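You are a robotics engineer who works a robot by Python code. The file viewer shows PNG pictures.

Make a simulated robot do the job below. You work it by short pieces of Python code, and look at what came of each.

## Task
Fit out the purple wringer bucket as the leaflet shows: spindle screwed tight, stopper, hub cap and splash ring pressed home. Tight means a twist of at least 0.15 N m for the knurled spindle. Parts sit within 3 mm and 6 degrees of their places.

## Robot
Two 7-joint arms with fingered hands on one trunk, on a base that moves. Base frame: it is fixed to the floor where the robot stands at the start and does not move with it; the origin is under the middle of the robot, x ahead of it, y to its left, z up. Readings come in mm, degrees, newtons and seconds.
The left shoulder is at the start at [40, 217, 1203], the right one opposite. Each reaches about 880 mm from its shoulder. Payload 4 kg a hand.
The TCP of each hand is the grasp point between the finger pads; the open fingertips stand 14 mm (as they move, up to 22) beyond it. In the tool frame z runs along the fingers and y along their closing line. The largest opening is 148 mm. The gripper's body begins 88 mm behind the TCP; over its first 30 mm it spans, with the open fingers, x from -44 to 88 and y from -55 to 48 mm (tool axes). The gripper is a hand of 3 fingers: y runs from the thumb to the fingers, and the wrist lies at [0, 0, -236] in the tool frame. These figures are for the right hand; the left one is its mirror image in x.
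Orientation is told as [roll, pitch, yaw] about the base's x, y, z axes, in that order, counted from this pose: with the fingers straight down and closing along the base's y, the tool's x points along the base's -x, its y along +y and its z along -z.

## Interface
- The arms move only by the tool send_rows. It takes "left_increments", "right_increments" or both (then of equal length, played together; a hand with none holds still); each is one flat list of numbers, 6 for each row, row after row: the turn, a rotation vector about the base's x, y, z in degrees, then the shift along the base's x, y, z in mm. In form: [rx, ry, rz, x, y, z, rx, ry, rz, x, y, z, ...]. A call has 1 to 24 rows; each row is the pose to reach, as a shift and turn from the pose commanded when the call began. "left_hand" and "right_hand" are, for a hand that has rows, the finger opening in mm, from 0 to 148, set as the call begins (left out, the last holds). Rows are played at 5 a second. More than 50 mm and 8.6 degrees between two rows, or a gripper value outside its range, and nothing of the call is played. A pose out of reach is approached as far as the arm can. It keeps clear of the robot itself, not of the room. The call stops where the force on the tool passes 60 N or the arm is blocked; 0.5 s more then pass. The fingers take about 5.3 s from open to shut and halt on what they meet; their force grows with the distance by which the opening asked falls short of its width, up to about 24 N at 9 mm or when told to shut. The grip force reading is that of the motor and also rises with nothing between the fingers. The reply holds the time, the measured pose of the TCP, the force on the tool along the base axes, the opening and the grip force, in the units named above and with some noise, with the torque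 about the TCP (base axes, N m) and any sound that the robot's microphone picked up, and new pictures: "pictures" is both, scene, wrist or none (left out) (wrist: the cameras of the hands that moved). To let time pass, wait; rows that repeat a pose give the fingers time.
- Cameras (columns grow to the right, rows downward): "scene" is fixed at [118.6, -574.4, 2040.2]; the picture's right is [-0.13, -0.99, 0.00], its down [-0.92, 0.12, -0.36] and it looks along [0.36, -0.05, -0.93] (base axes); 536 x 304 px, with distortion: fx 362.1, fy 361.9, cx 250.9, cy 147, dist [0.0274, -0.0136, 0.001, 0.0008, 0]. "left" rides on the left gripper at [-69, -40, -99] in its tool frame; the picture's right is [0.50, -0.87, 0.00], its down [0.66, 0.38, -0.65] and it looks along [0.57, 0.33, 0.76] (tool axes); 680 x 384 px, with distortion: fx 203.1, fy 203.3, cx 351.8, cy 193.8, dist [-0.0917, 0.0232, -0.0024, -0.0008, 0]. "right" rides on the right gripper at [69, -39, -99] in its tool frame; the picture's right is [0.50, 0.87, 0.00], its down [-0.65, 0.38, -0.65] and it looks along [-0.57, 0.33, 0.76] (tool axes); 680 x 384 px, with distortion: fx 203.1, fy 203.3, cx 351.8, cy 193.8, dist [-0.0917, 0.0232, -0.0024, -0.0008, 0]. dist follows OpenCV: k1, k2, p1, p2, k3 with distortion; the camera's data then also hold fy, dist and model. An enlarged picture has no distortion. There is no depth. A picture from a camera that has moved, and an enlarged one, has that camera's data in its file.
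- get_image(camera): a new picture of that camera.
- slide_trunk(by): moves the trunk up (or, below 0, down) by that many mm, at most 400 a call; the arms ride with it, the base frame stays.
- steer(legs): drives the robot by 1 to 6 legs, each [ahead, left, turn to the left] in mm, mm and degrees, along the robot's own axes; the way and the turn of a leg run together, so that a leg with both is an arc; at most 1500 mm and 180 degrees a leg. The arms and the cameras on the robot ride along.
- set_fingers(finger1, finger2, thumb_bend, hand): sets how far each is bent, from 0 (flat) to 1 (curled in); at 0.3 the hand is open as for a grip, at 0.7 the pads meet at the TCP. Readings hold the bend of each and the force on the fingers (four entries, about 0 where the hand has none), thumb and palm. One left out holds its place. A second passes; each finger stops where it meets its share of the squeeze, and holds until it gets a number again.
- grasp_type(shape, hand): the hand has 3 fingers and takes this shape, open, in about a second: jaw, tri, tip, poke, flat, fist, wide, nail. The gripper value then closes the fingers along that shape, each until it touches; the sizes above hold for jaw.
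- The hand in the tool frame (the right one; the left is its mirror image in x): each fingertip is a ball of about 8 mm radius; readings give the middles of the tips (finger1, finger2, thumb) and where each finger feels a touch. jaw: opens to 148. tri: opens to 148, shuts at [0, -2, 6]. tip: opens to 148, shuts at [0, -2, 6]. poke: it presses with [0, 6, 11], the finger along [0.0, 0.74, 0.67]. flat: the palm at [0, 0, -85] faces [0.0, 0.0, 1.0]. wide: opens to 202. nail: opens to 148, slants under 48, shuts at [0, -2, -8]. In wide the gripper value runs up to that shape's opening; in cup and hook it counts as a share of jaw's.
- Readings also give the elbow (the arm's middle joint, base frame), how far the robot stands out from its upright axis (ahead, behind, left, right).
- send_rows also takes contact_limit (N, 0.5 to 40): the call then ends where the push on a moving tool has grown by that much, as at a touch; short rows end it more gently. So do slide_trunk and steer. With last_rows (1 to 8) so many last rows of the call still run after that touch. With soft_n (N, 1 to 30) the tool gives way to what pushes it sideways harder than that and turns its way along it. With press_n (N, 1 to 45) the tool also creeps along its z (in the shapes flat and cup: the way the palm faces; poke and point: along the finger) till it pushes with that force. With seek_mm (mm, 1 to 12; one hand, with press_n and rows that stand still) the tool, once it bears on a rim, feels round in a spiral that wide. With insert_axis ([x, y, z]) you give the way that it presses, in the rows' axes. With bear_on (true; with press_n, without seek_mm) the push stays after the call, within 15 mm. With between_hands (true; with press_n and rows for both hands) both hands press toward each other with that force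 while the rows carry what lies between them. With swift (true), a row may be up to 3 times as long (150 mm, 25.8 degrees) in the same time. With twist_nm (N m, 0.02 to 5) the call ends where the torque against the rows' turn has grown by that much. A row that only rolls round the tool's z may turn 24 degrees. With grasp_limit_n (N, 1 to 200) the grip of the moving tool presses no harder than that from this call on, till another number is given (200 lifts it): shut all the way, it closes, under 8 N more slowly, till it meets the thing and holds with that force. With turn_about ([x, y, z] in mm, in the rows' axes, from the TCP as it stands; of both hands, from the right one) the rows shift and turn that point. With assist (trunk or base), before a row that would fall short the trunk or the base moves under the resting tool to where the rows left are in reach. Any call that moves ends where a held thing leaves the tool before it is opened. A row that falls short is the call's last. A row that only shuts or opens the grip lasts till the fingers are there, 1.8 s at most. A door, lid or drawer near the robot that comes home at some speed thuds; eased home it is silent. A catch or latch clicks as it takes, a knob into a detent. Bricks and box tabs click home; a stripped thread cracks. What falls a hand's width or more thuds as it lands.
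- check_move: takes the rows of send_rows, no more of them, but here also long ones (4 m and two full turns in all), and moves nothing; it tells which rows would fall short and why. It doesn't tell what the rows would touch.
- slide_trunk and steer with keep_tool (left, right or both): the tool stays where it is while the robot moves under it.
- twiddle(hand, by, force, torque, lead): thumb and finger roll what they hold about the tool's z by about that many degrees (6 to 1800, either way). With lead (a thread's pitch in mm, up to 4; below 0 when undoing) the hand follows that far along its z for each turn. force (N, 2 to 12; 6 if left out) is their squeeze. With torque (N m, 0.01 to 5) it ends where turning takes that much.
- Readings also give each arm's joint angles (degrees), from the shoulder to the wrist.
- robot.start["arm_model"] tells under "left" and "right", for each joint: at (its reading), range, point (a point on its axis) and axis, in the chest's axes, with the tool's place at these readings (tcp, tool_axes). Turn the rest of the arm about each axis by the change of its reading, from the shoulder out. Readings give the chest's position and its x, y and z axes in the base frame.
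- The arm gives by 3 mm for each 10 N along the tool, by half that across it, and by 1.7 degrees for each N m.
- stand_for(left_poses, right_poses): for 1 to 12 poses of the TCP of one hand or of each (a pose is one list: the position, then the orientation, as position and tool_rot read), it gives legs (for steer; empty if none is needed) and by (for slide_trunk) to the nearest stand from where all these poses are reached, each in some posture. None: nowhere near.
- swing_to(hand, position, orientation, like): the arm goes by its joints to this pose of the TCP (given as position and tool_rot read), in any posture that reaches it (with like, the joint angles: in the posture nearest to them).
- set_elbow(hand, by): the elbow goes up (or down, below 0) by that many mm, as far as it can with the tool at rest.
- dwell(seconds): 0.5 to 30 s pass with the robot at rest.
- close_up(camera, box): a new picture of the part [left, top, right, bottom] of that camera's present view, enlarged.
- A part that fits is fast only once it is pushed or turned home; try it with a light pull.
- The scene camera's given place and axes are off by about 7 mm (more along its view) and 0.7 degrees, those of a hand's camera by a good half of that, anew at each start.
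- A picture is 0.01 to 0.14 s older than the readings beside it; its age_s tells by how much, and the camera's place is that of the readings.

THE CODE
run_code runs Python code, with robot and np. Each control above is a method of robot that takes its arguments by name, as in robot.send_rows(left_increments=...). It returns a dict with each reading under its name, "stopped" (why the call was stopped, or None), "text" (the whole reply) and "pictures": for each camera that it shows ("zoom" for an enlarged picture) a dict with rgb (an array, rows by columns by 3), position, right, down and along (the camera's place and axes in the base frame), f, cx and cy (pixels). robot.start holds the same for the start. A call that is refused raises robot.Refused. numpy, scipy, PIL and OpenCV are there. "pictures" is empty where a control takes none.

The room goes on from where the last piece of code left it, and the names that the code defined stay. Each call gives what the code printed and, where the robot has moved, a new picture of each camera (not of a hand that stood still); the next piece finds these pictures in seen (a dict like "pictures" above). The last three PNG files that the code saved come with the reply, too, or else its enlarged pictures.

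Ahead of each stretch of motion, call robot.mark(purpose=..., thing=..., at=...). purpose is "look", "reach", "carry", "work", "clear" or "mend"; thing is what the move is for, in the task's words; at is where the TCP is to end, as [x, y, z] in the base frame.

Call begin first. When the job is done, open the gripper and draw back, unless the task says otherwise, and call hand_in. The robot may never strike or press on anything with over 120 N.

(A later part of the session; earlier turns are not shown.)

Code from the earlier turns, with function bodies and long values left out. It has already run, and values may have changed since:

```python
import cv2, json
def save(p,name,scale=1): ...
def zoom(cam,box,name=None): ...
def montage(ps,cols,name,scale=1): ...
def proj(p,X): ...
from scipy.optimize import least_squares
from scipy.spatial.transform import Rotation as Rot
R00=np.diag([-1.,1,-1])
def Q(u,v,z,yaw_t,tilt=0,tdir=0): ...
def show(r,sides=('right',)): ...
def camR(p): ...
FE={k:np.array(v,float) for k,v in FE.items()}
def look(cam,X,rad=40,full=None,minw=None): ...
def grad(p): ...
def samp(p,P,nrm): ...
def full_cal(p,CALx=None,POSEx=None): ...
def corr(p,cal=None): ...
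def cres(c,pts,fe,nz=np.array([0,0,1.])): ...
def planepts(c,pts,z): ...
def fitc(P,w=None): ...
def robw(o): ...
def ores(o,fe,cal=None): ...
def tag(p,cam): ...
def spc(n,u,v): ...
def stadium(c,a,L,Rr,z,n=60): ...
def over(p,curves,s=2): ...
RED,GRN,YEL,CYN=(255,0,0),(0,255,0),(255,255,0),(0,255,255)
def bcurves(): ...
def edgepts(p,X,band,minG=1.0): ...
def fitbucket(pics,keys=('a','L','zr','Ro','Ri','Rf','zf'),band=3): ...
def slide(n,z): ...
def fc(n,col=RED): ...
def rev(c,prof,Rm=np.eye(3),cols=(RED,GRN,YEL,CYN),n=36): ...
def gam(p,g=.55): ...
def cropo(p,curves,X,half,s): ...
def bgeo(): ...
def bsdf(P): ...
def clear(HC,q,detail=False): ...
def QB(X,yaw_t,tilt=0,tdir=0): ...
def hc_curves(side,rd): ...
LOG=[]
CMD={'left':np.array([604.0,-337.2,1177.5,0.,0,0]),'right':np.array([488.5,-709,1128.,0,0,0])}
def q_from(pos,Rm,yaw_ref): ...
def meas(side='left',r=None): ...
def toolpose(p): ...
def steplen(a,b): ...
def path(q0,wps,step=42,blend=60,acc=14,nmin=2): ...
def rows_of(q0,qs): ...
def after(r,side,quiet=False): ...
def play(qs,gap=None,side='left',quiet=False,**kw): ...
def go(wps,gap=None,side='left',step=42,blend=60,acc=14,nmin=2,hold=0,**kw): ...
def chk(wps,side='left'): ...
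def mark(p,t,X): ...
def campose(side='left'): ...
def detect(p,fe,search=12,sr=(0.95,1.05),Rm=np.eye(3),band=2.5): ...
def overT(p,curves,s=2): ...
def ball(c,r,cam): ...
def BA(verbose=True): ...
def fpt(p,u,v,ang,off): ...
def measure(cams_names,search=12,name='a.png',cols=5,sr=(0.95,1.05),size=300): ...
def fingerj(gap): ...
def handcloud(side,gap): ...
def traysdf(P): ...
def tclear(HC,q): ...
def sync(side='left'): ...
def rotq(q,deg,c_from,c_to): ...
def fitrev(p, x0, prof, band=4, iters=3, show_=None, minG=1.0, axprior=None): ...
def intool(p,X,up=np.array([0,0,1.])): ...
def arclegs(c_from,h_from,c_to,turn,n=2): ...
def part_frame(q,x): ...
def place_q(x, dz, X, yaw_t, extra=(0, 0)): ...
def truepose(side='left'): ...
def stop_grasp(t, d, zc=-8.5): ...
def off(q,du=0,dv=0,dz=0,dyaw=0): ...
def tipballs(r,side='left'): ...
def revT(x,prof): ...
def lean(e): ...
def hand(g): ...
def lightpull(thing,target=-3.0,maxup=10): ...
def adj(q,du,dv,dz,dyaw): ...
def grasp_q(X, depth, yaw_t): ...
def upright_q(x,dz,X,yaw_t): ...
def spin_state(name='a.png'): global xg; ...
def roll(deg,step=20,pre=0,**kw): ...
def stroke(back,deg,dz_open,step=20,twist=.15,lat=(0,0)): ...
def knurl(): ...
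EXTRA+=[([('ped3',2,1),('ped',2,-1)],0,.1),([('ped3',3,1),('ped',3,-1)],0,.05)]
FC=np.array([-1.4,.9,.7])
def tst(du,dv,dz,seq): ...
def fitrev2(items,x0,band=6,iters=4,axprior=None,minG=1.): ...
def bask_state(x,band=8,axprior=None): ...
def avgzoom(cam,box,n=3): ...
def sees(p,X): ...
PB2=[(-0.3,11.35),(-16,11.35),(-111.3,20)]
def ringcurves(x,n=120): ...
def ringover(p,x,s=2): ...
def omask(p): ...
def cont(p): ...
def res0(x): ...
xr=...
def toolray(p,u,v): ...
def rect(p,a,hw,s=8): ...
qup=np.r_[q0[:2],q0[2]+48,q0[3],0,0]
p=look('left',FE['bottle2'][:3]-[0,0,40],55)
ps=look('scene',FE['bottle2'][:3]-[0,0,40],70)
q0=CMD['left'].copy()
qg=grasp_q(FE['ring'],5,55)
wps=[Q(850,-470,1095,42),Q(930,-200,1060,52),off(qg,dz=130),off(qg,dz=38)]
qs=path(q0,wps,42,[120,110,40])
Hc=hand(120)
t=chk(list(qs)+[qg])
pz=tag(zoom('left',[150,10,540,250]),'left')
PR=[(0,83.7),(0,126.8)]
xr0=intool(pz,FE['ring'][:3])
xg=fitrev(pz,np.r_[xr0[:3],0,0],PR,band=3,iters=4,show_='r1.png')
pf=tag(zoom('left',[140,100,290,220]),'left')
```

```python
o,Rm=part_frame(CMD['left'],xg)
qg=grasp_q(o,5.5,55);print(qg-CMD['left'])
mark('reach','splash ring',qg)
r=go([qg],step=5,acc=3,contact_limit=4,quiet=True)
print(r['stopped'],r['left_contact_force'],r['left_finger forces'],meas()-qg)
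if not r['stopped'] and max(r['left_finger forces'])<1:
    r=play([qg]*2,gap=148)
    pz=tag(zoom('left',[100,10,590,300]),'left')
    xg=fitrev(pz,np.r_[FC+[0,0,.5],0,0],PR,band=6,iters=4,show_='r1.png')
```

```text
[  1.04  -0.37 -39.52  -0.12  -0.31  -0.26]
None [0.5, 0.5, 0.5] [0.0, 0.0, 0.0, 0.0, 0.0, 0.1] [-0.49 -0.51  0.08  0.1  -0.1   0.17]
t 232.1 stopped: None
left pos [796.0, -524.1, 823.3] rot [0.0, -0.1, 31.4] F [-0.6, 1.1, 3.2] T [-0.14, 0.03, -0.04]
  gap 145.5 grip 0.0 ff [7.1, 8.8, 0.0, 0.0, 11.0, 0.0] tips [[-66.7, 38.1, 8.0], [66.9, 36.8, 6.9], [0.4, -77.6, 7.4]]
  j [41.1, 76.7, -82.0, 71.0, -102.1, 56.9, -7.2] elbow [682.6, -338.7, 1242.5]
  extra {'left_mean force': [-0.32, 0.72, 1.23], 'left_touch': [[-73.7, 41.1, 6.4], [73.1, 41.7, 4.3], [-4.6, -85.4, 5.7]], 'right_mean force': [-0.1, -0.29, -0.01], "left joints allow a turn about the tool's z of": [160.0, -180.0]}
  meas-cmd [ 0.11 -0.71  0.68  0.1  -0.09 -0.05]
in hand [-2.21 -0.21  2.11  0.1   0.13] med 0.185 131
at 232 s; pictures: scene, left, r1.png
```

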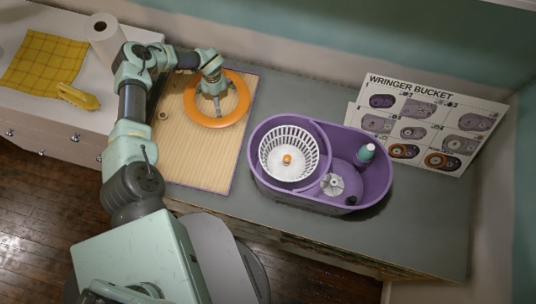

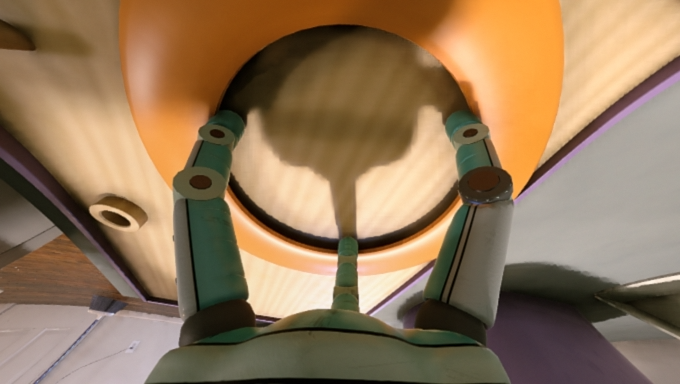

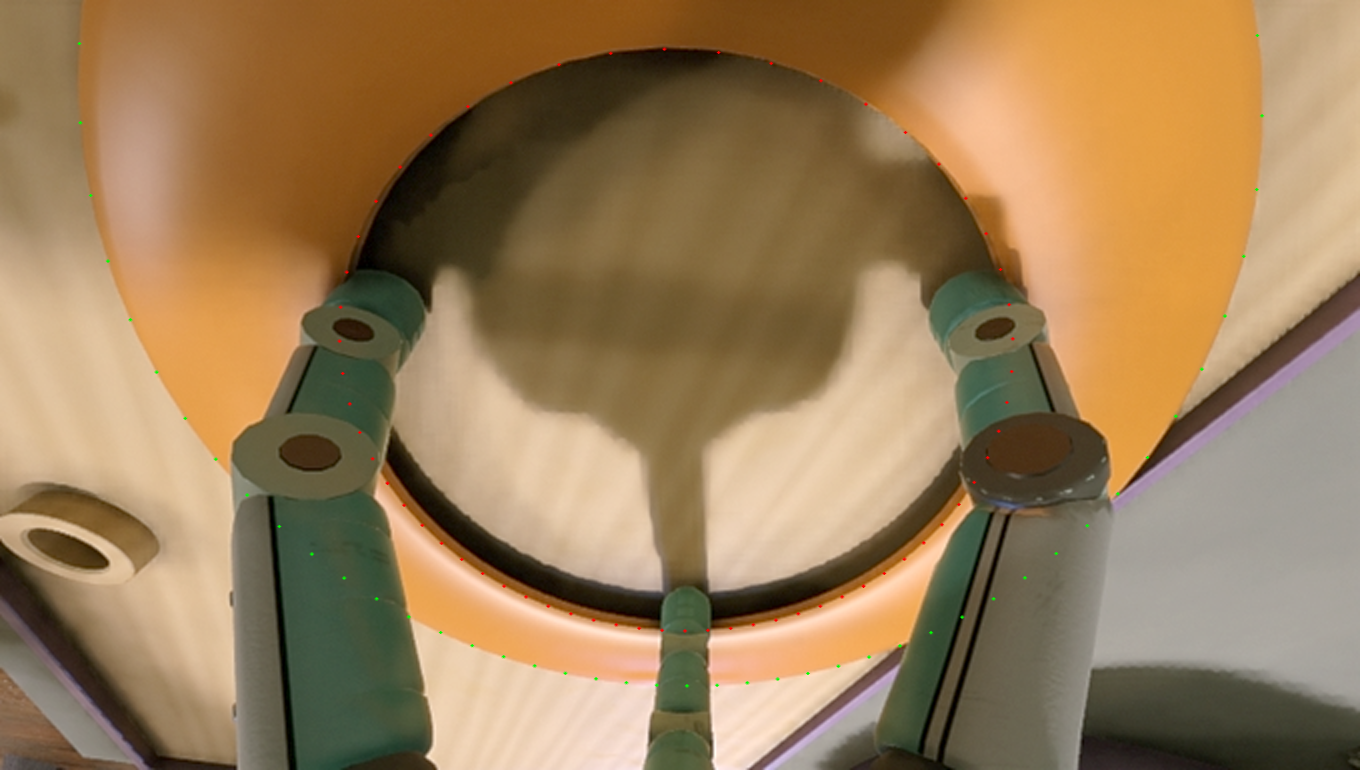

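```python
RIMC=np.r_[FE['spintop2'][:2],1015.2]
mark('carry','splash ring',RIMC+[0,0,6])
r=go([off(CMD['left'],dz=30)],step=9,acc=3)
sync()
pz=tag(zoom('left',[100,10,590,300]),'left')
xg=fitrev(pz,xg,PR,band=8,iters=4,show_='r1.png')
ps=tag(zoom('scene',[160,58,280,134]),'scene');save(gam(ps,.7),'r2.png',2)
```

```text
t 233.9 stopped: None
left pos [795.7, -523.9, 850.8] rot [0.0, -0.3, 31.4] F [0.3, 0.5, -1.9] T [-0.02, 0.0, 0.01]
  gap 144.3 grip 0.0 ff [14.1, 15.2, 0.1, 0.0, 11.6, 0.0] tips [[-67.4, 41.0, 8.6], [68.1, 41.7, 8.5], [0.2, -73.8, 8.2]]
  j [43.5, 79.9, -81.4, 75.6, -104.7, 60.7, -6.2] elbow [686.2, -328.2, 1259.9]
  extra {'left_touch': [[-74.4, 43.5, 4.9], [73.1, 43.8, 2.5], [-4.8, -82.4, 6.4]], "left joints allow a turn about the tool's z of": [160.0, -180.0]}
  meas-cmd [-0.19 -0.51 -1.82  0.1  -0.26 -0.16]
cam-cmd [-1.08  0.88 -2.52  0.08 -0.14 -0.2 ]
in hand [-2.61 -1.62  2.75 -2.63 -0.46] med 0.379 86
at 234 s; pictures: scene, left, r1.png, r2.png
```

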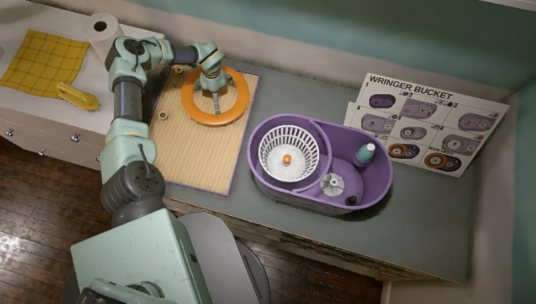

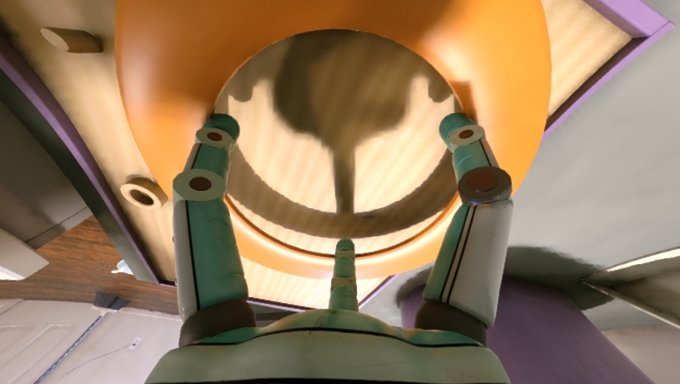

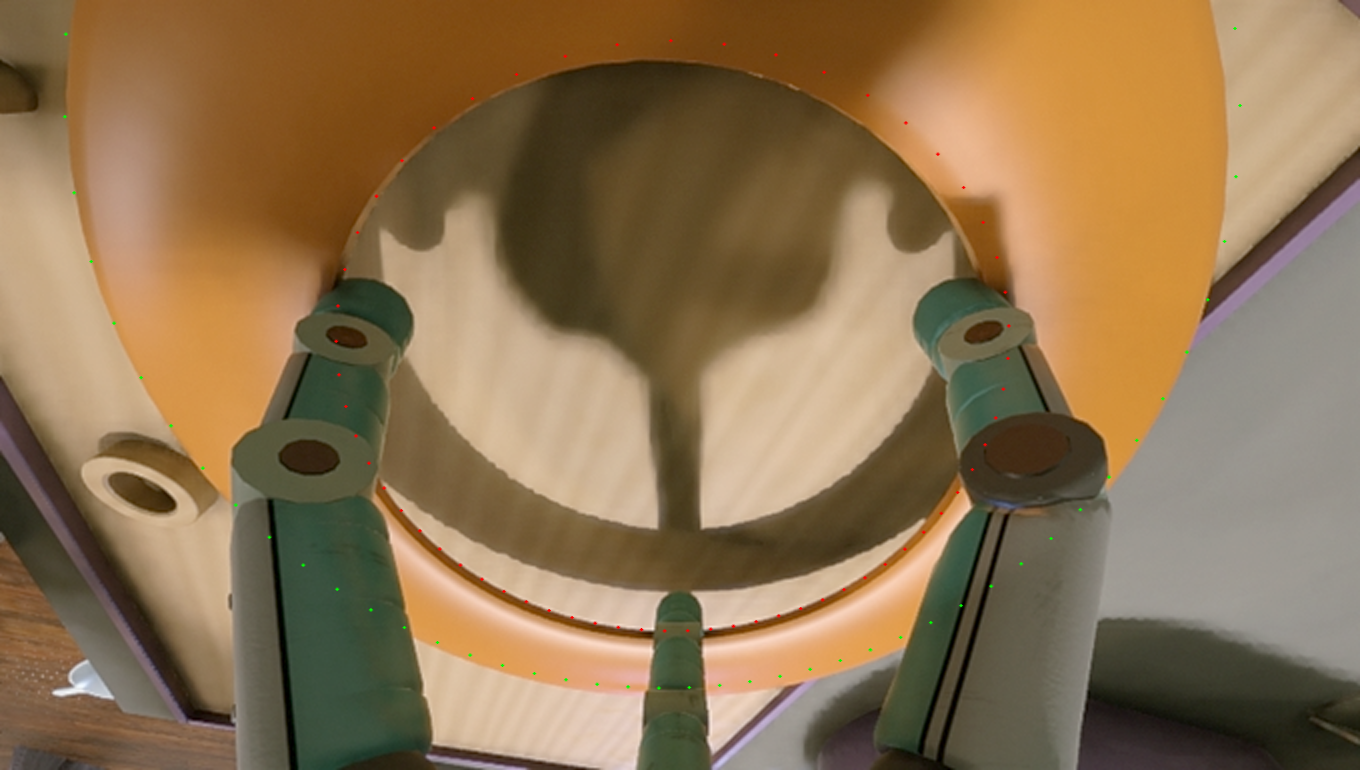

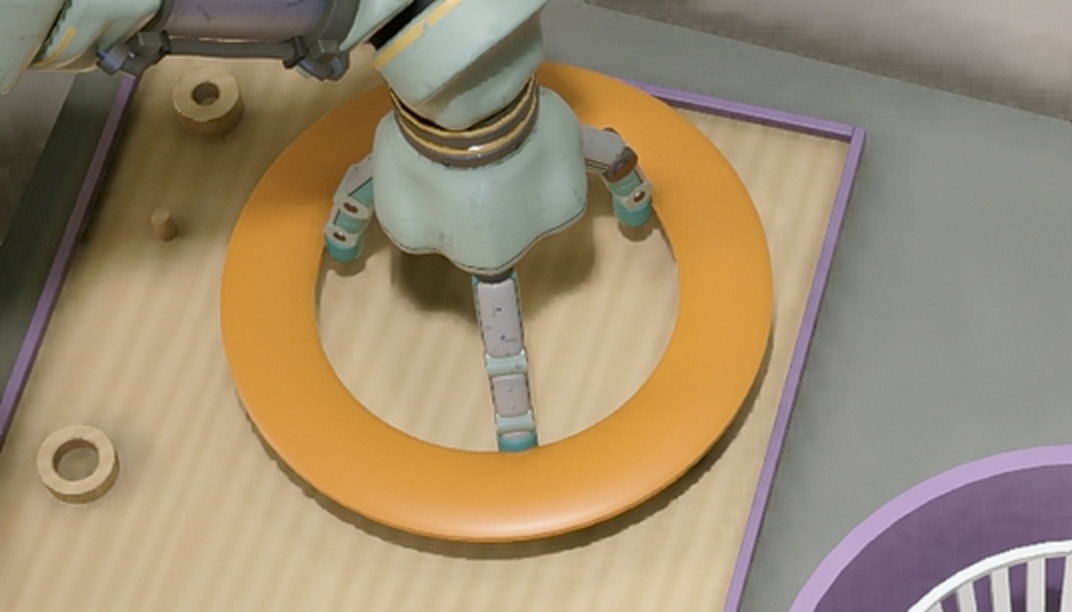

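```python
def fitring(x0,name='r1.png'):
    pz=tag(zoom('left',[100,10,590,300]),'left');best=None
    import io,contextlib
    x=np.array(x0,float)
    with contextlib.redirect_stdout(io.StringIO()):
        for b in (16,8): x=fitrev(pz,x,PR,band=b,iters=2)
    x=fitrev(pz,x,PR,band=3,iters=3,show_=name);return x,pz
xg,pz=fitring([-2,4.5,3,0,0])
o,Rm=part_frame(campose(),xg);print(o,np.degrees(Rm[:2,2]))
save(over(gam(ps,.7),rev(o,PR,Rm,n=120)),'r2.png')
pf=tag(zoom('left',[305,222,385,272]),'left');save(gam(pf,.6),'r3.png',2)
```

```text
in hand [-2.56  3.27  3.14 -0.55 -0.18] med 0.338 104
cam-cmd [-0.45  0.69 -0.35 -0.01  0.06 -0.02]
[ 795.3  -518.38  846.98] [-0.   -0.76]
at 234 s; pictures: r1.png, r2.png, r3.png
```

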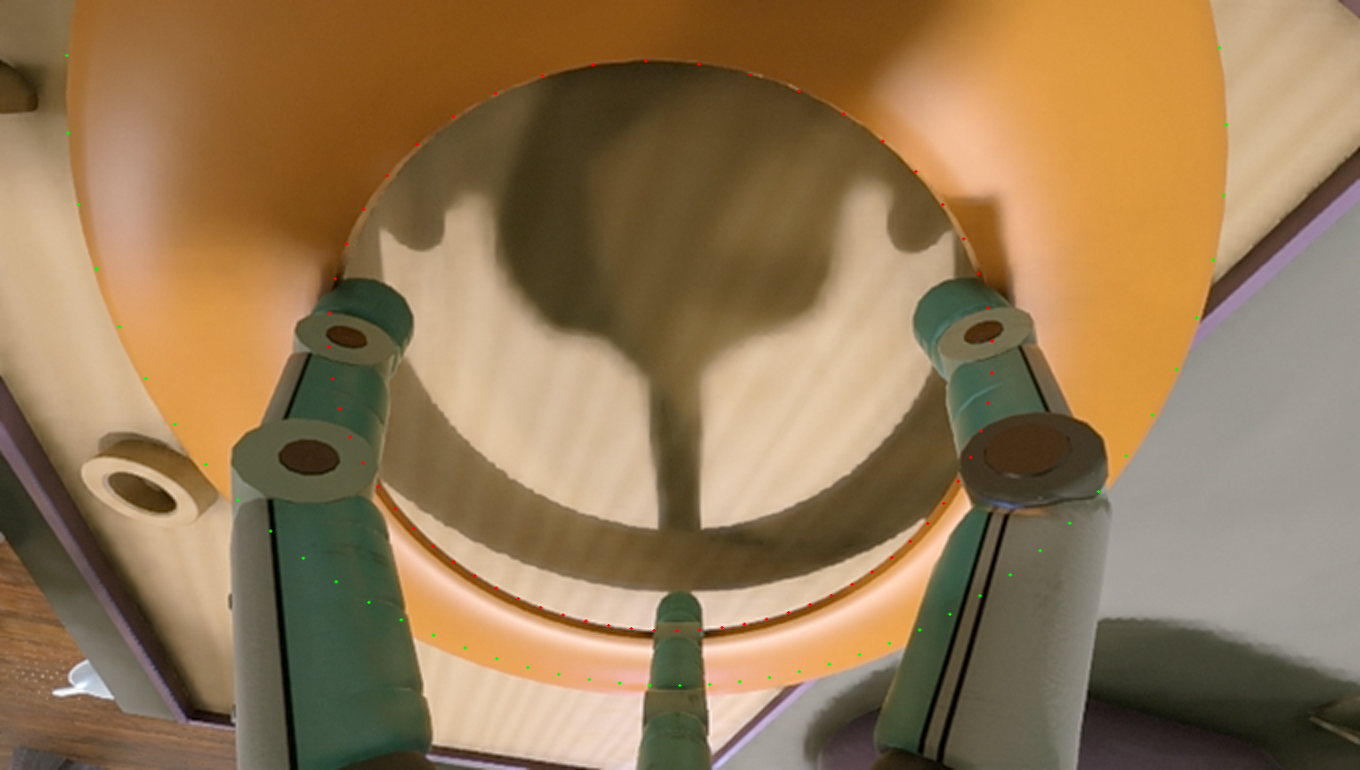

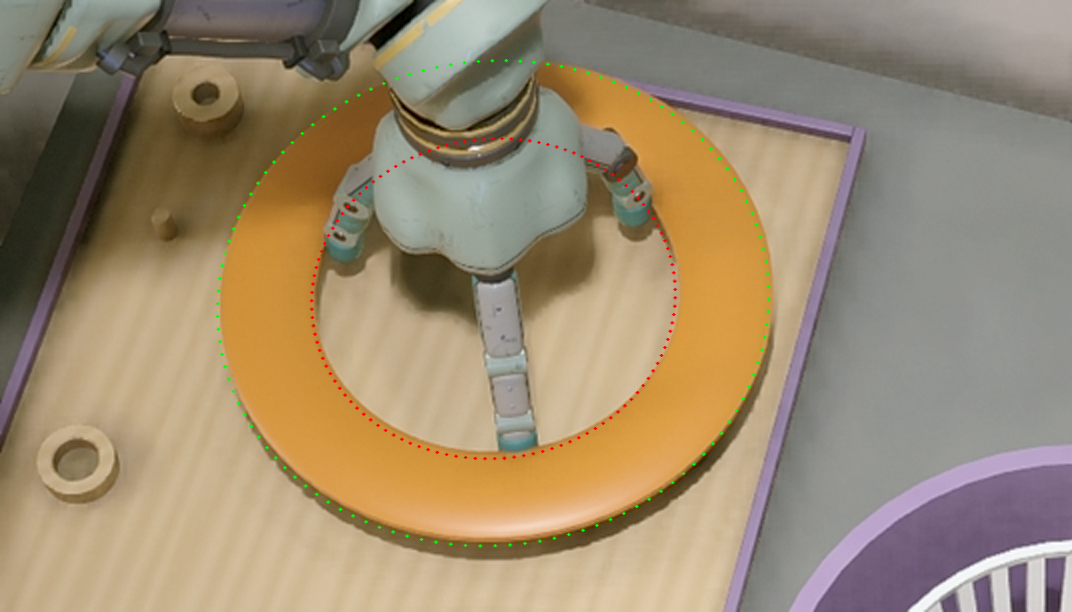

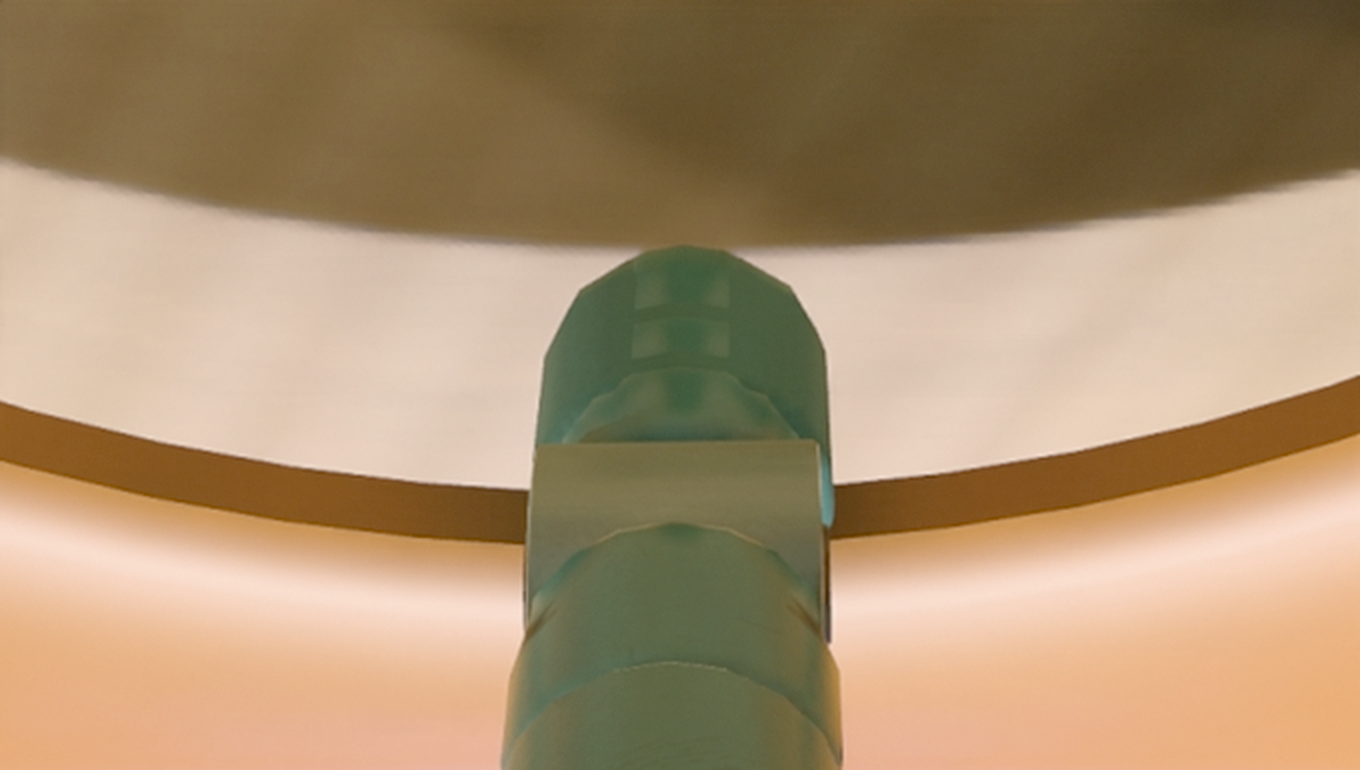

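```python
from scipy.ndimage import map_coordinates,gaussian_filter1d
BOXES=[[200,10,480,168],[100,0,300,113],[100,100,330,230],[230,190,460,300],[380,100,590,230],[400,0,600,113]]
def ringpics(): return [tag(zoom('left',b),'left') for b in BOXES]
def orn(p):
    if 'orn' not in p:
        f=cv2.GaussianBlur(p['rgb'].astype(np.float32),(0,0),.7);p['orn']=(f[...,0]-f[...,2])/(f[...,0]+f[...,2]+12)
    return p['orn']
def silpts(p,c,o,Rm,rr,sg,band,n=240,thr=.1):
    a=np.linspace(0,2*np.pi,n,endpoint=False);ts=np.arange(-band,band+.01,.1);D=np.outer(np.cos(a),Rm[:,0])+np.outer(np.sin(a),Rm[:,1])
    X=o+D[:,None]*(rr+ts)[None,:,None];d=X-c['position'];vis=((d@c['along'])>.3*np.linalg.norm(d,axis=2)).all(1)
    q=proj(c,X.reshape(-1,3)).reshape(n,len(ts),2);H,Wd=p['rgb'].shape[:2];vis&=((q[...,0]>2)&(q[...,0]<Wd-3)&(q[...,1]>2)&(q[...,1]<H-3)).all(1)
    q=q[vis]
    if not len(q): return np.zeros((0,2))
    V=map_coordinates(orn(p),[q[...,1],q[...,0]],order=1);G=sg*gaussian_filter1d(V,2,axis=1,order=1);i=G.argmax(1);k=np.arange(len(q));m=len(ts)-1
    jump=sg*(V[k,np.minimum(i+10,m)]-V[k,np.maximum(i-10,0)]);ok=(i>3)&(i<m-3)&(jump>thr)
    return q[k,i][ok]
def fitring(x0,pics=None,bands=(8,4,3),name='r1.png'):
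    pics=pics or ringpics();S=[]
    for p in pics:
        pt,Rt=toolpose(p);pp=dict(p);pp['stop']=None;S.append((p,corr(pp),pt,Rt,pp))
    fr=lambda x,pt,Rt:(pt+Rt@x[:3],Rt@Rot.from_rotvec([x[3],x[4],0],degrees=True).as_matrix()@R00)
    x=np.array(x0,float)
    for b in bands:
        E=[(silpts(p,c,*fr(x,pt,Rt),RI-1.5,1,b+2.5),silpts(p,c,*fr(x,pt,Rt),RO,-1,b)) for p,c,pt,Rt,pp in S]
        def res(x):
            out=[]
            for (p,c,pt,Rt,pp),(ei,eo) in zip(S,E):
                o,Rm=fr(x,pt,Rt);n=Rm[:,2]
                if len(ei): out.append(np.maximum(cres(c,ei,np.r_[o,RI],n),cres(c,ei,np.r_[o-4*n,RI],n)))
                if len(eo): out.append(np.minimum(cres(c,eo,np.r_[o,RO],n),cres(c,eo,np.r_[o-4*n,RO],n)))
            return np.concatenate(out)
        s=least_squares(res,x,loss='cauchy',f_scale=.25);x=s.x
    print('ring in hand',x,'med',np.median(abs(s.fun)).round(3),len(s.fun))
    if name: montage([over(gam(pp,.7),rev(fr(x,pt,Rt)[0],[(0,RI),(0,RO),(-4,RI)],fr(x,pt,Rt)[1],n=90,cols=((0,0,255),GRN,CYN)),1) for p,c,pt,Rt,pp in S],2,name)
    return x
RI,RO=83.7,126.8
PP=ringpics();xg=fitring(xg,PP)
o,Rm=part_frame(campose(),xg);print(o,np.degrees(Rm[:2,2]))
save(over(gam(ps,.7),rev(o,PR,Rm,n=120)),'r2.png')
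```

```text
ring in hand [-2.61  3.4   0.86 -1.21  1.22] med 0.197 425
cam-cmd [-0.45  0.69 -0.35 -0.01  0.06 -0.02]
[ 795.27 -518.25  849.26] [ 1.53 -0.59]
at 234 s; pictures: r1.png, r2.png
```

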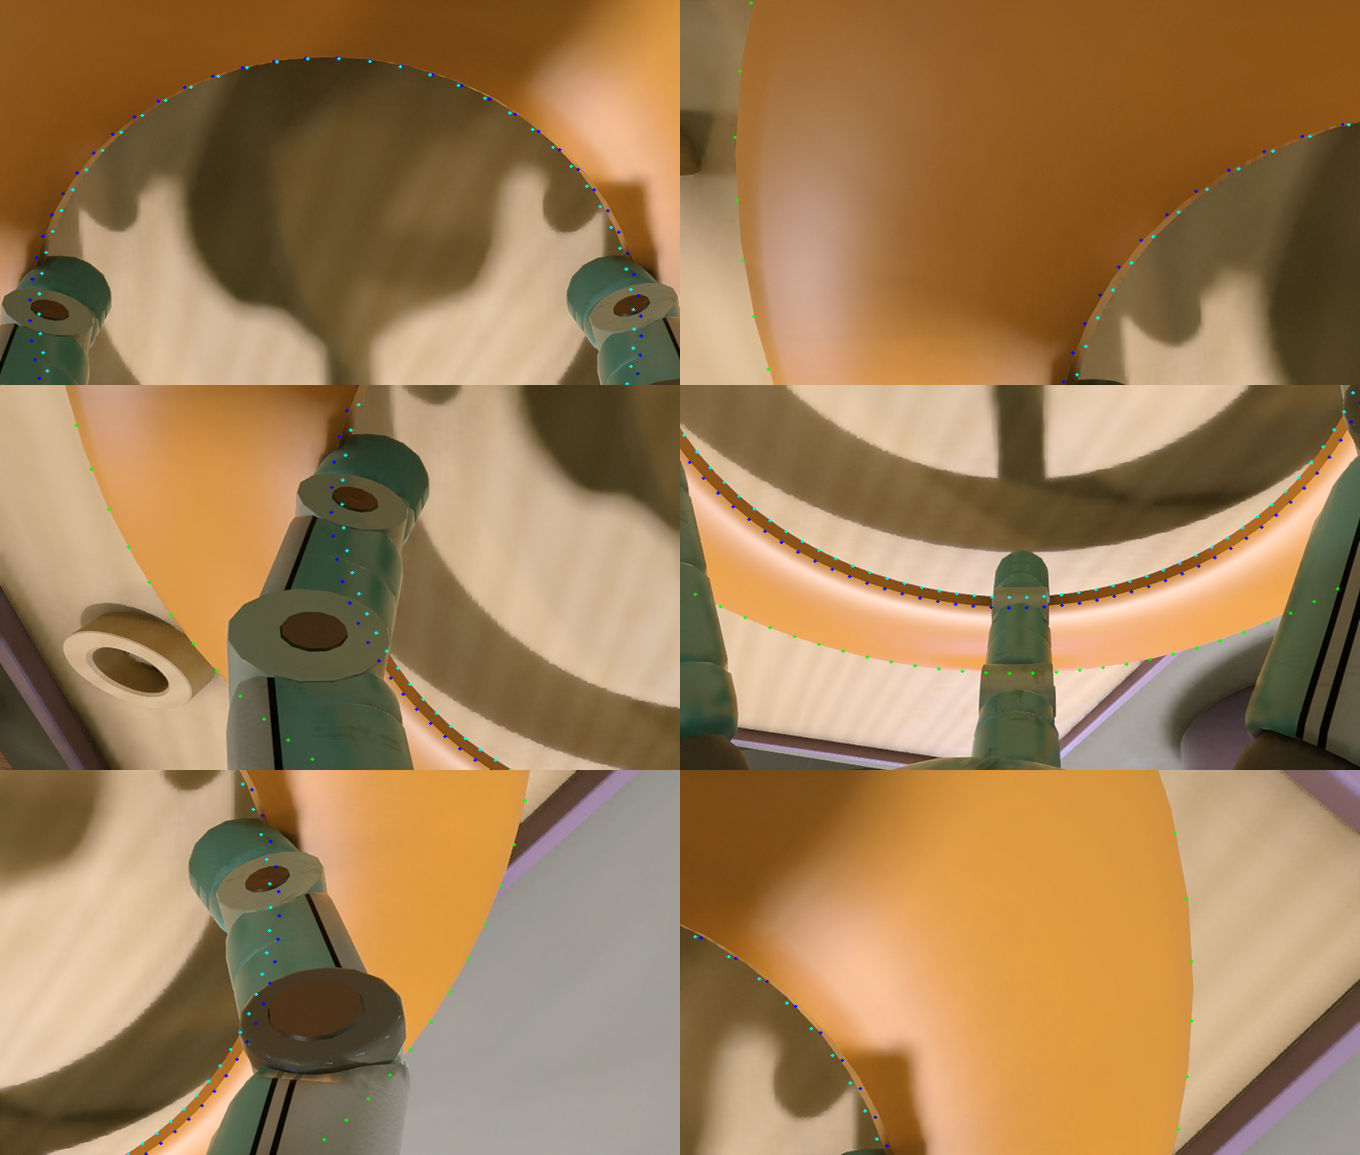

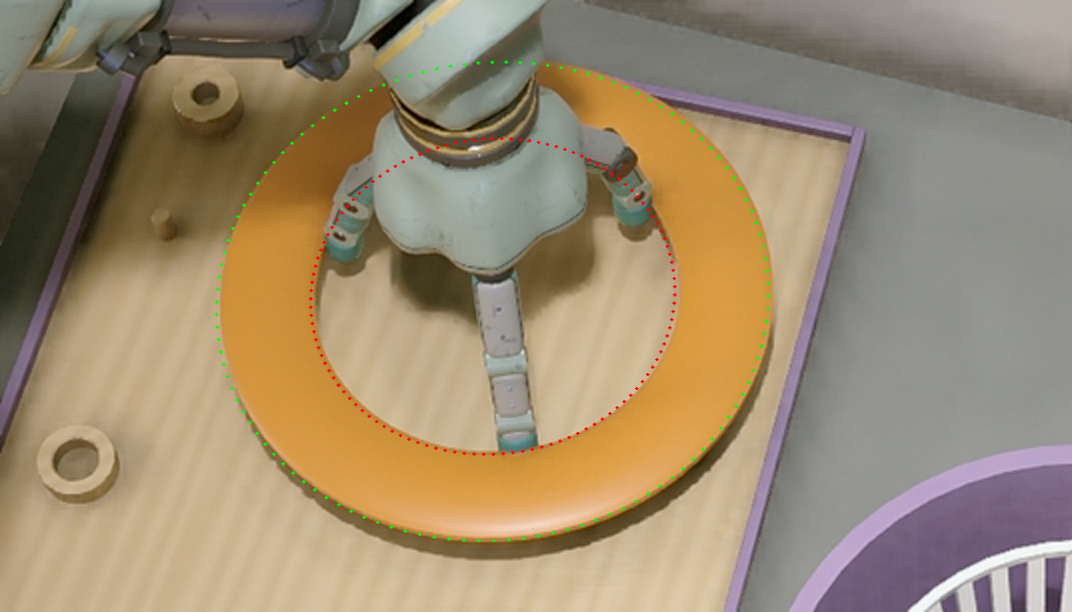

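```python
q0=CMD['left'].copy()
qa=place_q(xg,0,RIMC+[0,0,15.5+13],35)
hi=np.r_[qa[:2],1066,qa[3:]]
mid=q0+(hi-q0)*.16;mid[2]=1070
wps=[off(q0,dz=60),mid,hi,qa]
qs=path(q0,wps,34,[30,70,20],acc=7);print(len(qs))
a=np.radians(np.arange(0,360,6));RCl=np.vstack([np.c_[rr*np.cos(a)+xg[0],rr*np.sin(a)+xg[1],np.full(60,zz),np.zeros(60),np.zeros(60)] for rr,zz in ((127,1),(127,7),(118,19),(100,17),(84,17))])
cl=[round(clear(RCl,q)) for q in qs];print(cl)
t=chk(list(qs));print(t)
if t.startswith('every') and min(cl[:-3])>22 and len(qs)<=24:
    r=play(qs)
    sync()
    PP=ringpics();xg=fitring(xg,PP)
    o,Rm=part_frame(campose(),xg);print(o-RIMC,np.degrees(Rm[:2,2]))
    ps=tag(zoom('scene',[225,95,375,200]),'scene')
    save(over(gam(ps,.7),rev(o,PR,Rm,n=120)+rev(RIMC,[(0,126.4)],cols=(CYN,),n=90)),'r2.png')
```

```text
21
[139, 138, 136, 130, 118, 104, 90, 74, 59, 42, 34, 33, 32, 31, 31, 30, 29, 29, 23, 12, 7]
every row is in reach
t 238.7 stopped: None
left pos [478.6, -736.5, 1047.5] rot [-1.0, -1.2, 11.5] F [0.5, 0.3, -1.6] T [0.03, 0.0, 0.03]
  gap 141.6 grip 0.0 ff [15.7, 18.4, 0.1, 0.1, 8.5, 0.1] tips [[-67.4, 38.9, 3.8], [68.5, 37.2, 7.2], [-0.3, -77.6, 7.9]]
  j [72.5, 52.2, -73.7, 116.2, -141.0, 119.8, 16.8] elbow [654.6, -515.2, 1254.2]
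  extra {'left_touch': [[-74.5, 42.5, -0.8], [73.3, 40.1, 3.3], [-5.6, -83.8, 6.4]], "left joints allow a turn about the tool's z of": [210.0, -170.0]}
  meas-cmd [-0.11 -1.37  2.92  0.19  0.06 -0.2 ]
cam-cmd [-0.51 -0.46  2.05  0.18  0.09 -0.17]
ring in hand [-4.54 -0.1   1.14 -2.4   1.46] med 0.402 434
cam-cmd [-0.2   0.46 -0.44 -0.01  0.02  0.02]
[ 2.07 -3.5  30.38] [ 0.57 -1.29]
at 239 s; pictures: scene, left, r1.png, r2.png
```

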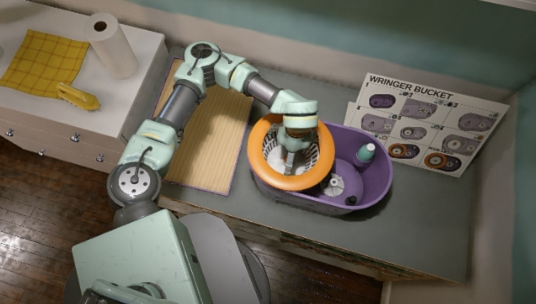

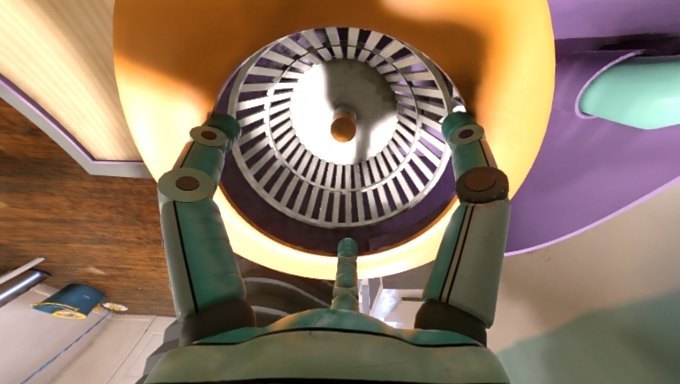

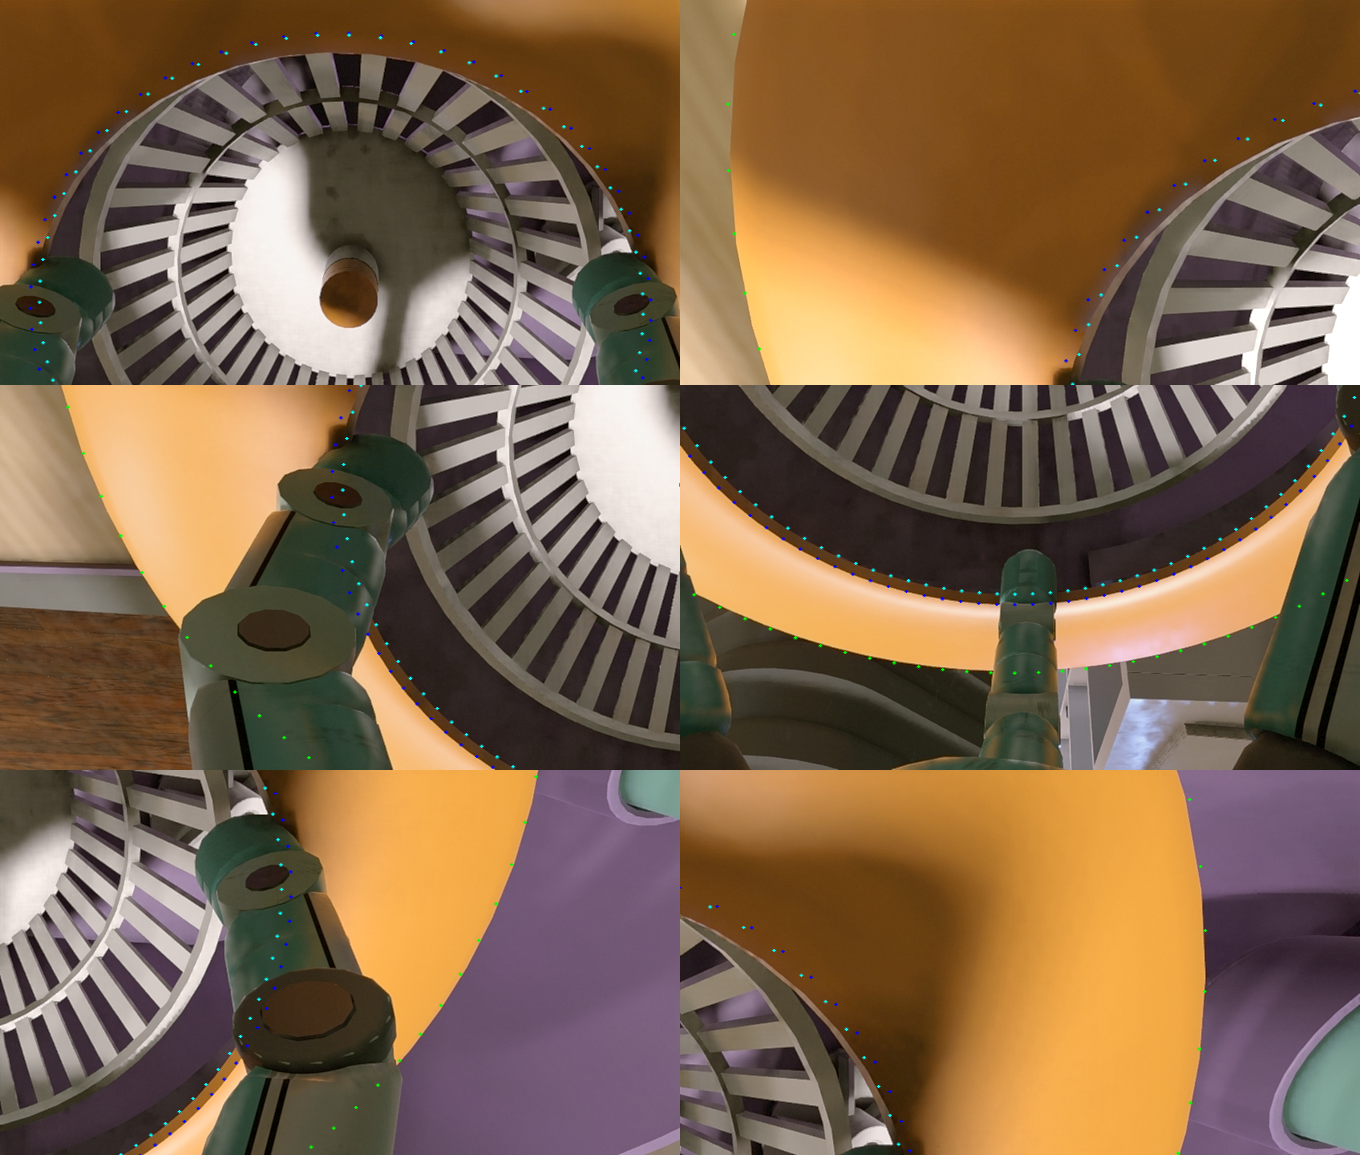

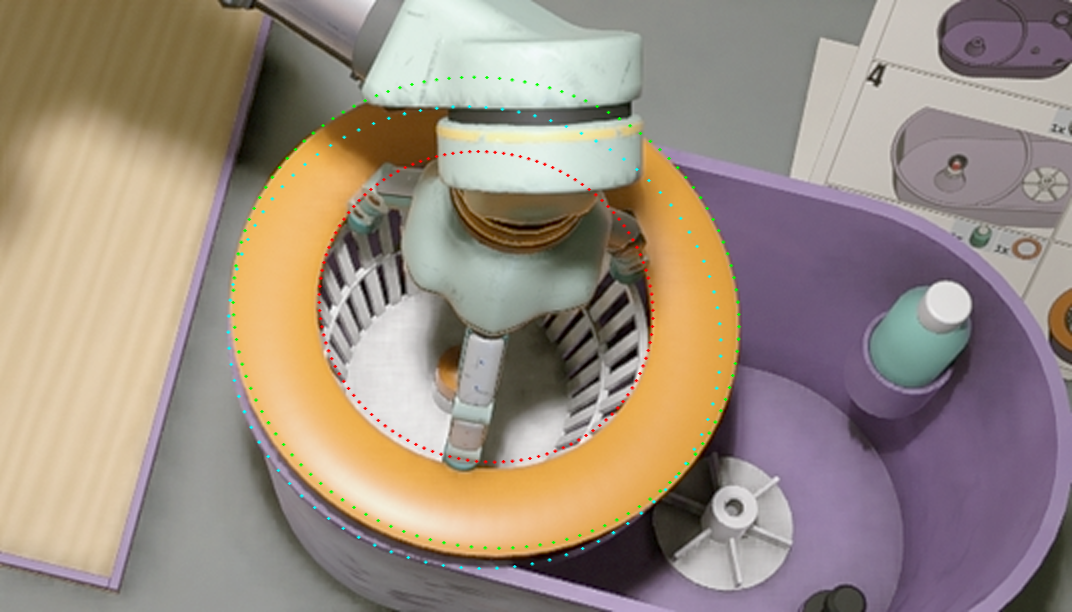

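```python
from scipy.optimize import minimize
def gmag(p,s):
    k='gm%g'%s
    if k not in p:
        f=np.sqrt(p['rgb'].astype(np.float32)/255);f=cv2.GaussianBlur(f,(0,0),.8);gx=cv2.Sobel(f,cv2.CV_32F,1,0)/8;gy=cv2.Sobel(f,cv2.CV_32F,0,1)/8
        g=np.sqrt((gx**2+gy**2).sum(2));g=g/(g+.02);p[k]=cv2.GaussianBlur(g,(0,0),s)
    return p[k]
def fitring2(x0,pics,name='r1.png',starts=8,sig=(4,2,.8)):
    S=[]
    for p in pics:
        pt,Rt=toolpose(p);pp=dict(p);pp['stop']=None;c=corr(pp);S.append((p,c,pt,Rt,pp))
    a=np.linspace(0,2*np.pi,240,endpoint=False);U=np.c_[np.cos(a),np.sin(a),0*a];M=np.vstack([U*RI,U*RI+[0,0,4],U*RO])
    def pts(x): return x[:3]+M@Rot.from_rotvec([x[3],x[4],0],degrees=True).as_matrix().T
    X0=pts(np.array(x0,float));V=[]
    for p,c,pt,Rt,pp in S:
        Xw=pt+X0@Rt.T;d=Xw-c['position'];q=proj(c,Xw);H,Wd=p['rgb'].shape[:2];v=(d@c['along']>.3*np.linalg.norm(d,axis=1))&(q[:,0]>25)&(q[:,0]<Wd-25)&(q[:,1]>20)&(q[:,1]<H-20)
        Hc=hand(138);Hc=Hc[Hc[:,4]==0];C=Rt.T@(c['position']-pt);D=X0-C;D/=np.linalg.norm(D,axis=1)[:,None];B=Hc[:,:3]-C
        dist=np.sqrt(np.maximum((B**2).sum(1)[None]-(D@B.T)**2,0));v&=(dist-Hc[:,3]).min(1)>3;V.append(v)
    def cost(x,s):
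        X=pts(x);t=0;n=0
        for (p,c,pt,Rt,pp),v in zip(S,V):
            q=proj(c,pt+X[v]@Rt.T);t+=map_coordinates(gmag(p,s),[q[:,1],q[:,0]],order=1).sum();n+=v.sum()
        return -t/n
    rs=np.random.RandomState(0);out=[]
    for k in range(starts):
        x=np.array(x0,float)+(rs.randn(5)*[1.5,1.5,1.5,1,1] if k else 0)
        for s in sig: m=minimize(cost,x,args=(s,),method='Nelder-Mead',options=dict(initial_simplex=np.vstack([x,x+np.eye(5)*s*.25]),xatol=.02,fatol=1e-4,maxfev=350));x=m.x
        out.append((m.fun,x))
    out.sort(key=lambda t:t[0]);print([(round(f,3),x.round(2).tolist()) for f,x in out[:4]]);x=out[0][1]
    fr=lambda x,pt,Rt:(pt+Rt@x[:3],Rt@Rot.from_rotvec([x[3],x[4],0],degrees=True).as_matrix()@R00)
    if name: montage([over(gam(pp,.7),rev(fr(x,pt,Rt)[0],[(0,RI),(0,RO),(-4,RI)],fr(x,pt,Rt)[1],n=90,cols=((0,0,255),GRN,CYN)),1) for p,c,pt,Rt,pp in S],2,name)
    return x
xg=fitring2([-2.5,.8,0,-2.3,-1],PP)
FE['cap2']=np.r_[FE['spintop2'][:2],949,13.4];EXTRA.append(([('cap2',2,1)],949.3,.5))
measure([('left',['cap2'])],search=5,name='a.png',size=400);BA(['cap2'])
o,Rm=part_frame(truepose(),xg);print(o-RIMC,np.degrees(Rm[:2,2]))
save(over(gam(ps,.7),rev(o,PR,Rm,n=120)+rev(RIMC,[(0,126.4)],cols=(CYN,),n=90)),'r2.png')
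```

```text
[(np.float64(-0.818), [-2.24, 1.3, 0.8, -1.68, 0.42]), (np.float64(-0.818), [-2.24, 1.29, 0.8, -1.69, 0.42]), (np.float64(-0.818), [-2.25, 1.3, 0.8, -1.68, 0.42]), (np.float64(-0.818), [-2.24, 1.3, 0.8, -1.69, 0.42])]
cap2 [ 480.4  -731.17  949.58   13.52] sd [0.32 0.32 0.47] uv [ 733.78 -476.41]
left [ 4.34 -0.77 -7.19 -0.06 -0.25  0.2 ] [0.1  0.1  0.1  0.06 0.05 0.06]
pose rms [0.47 0.57 0.47 0.02 0.02 0.03] now [ 0.07 -0.25 -0.07  0.01  0.    0.  ] bad []
true-cmd [ 0.02  0.31 -0.55 -0.    0.01  0.02]
[-0.25 -2.73 30.53] [-0.6  -0.78]
at 239 s; pictures: r1.png, a.png, r2.png
```

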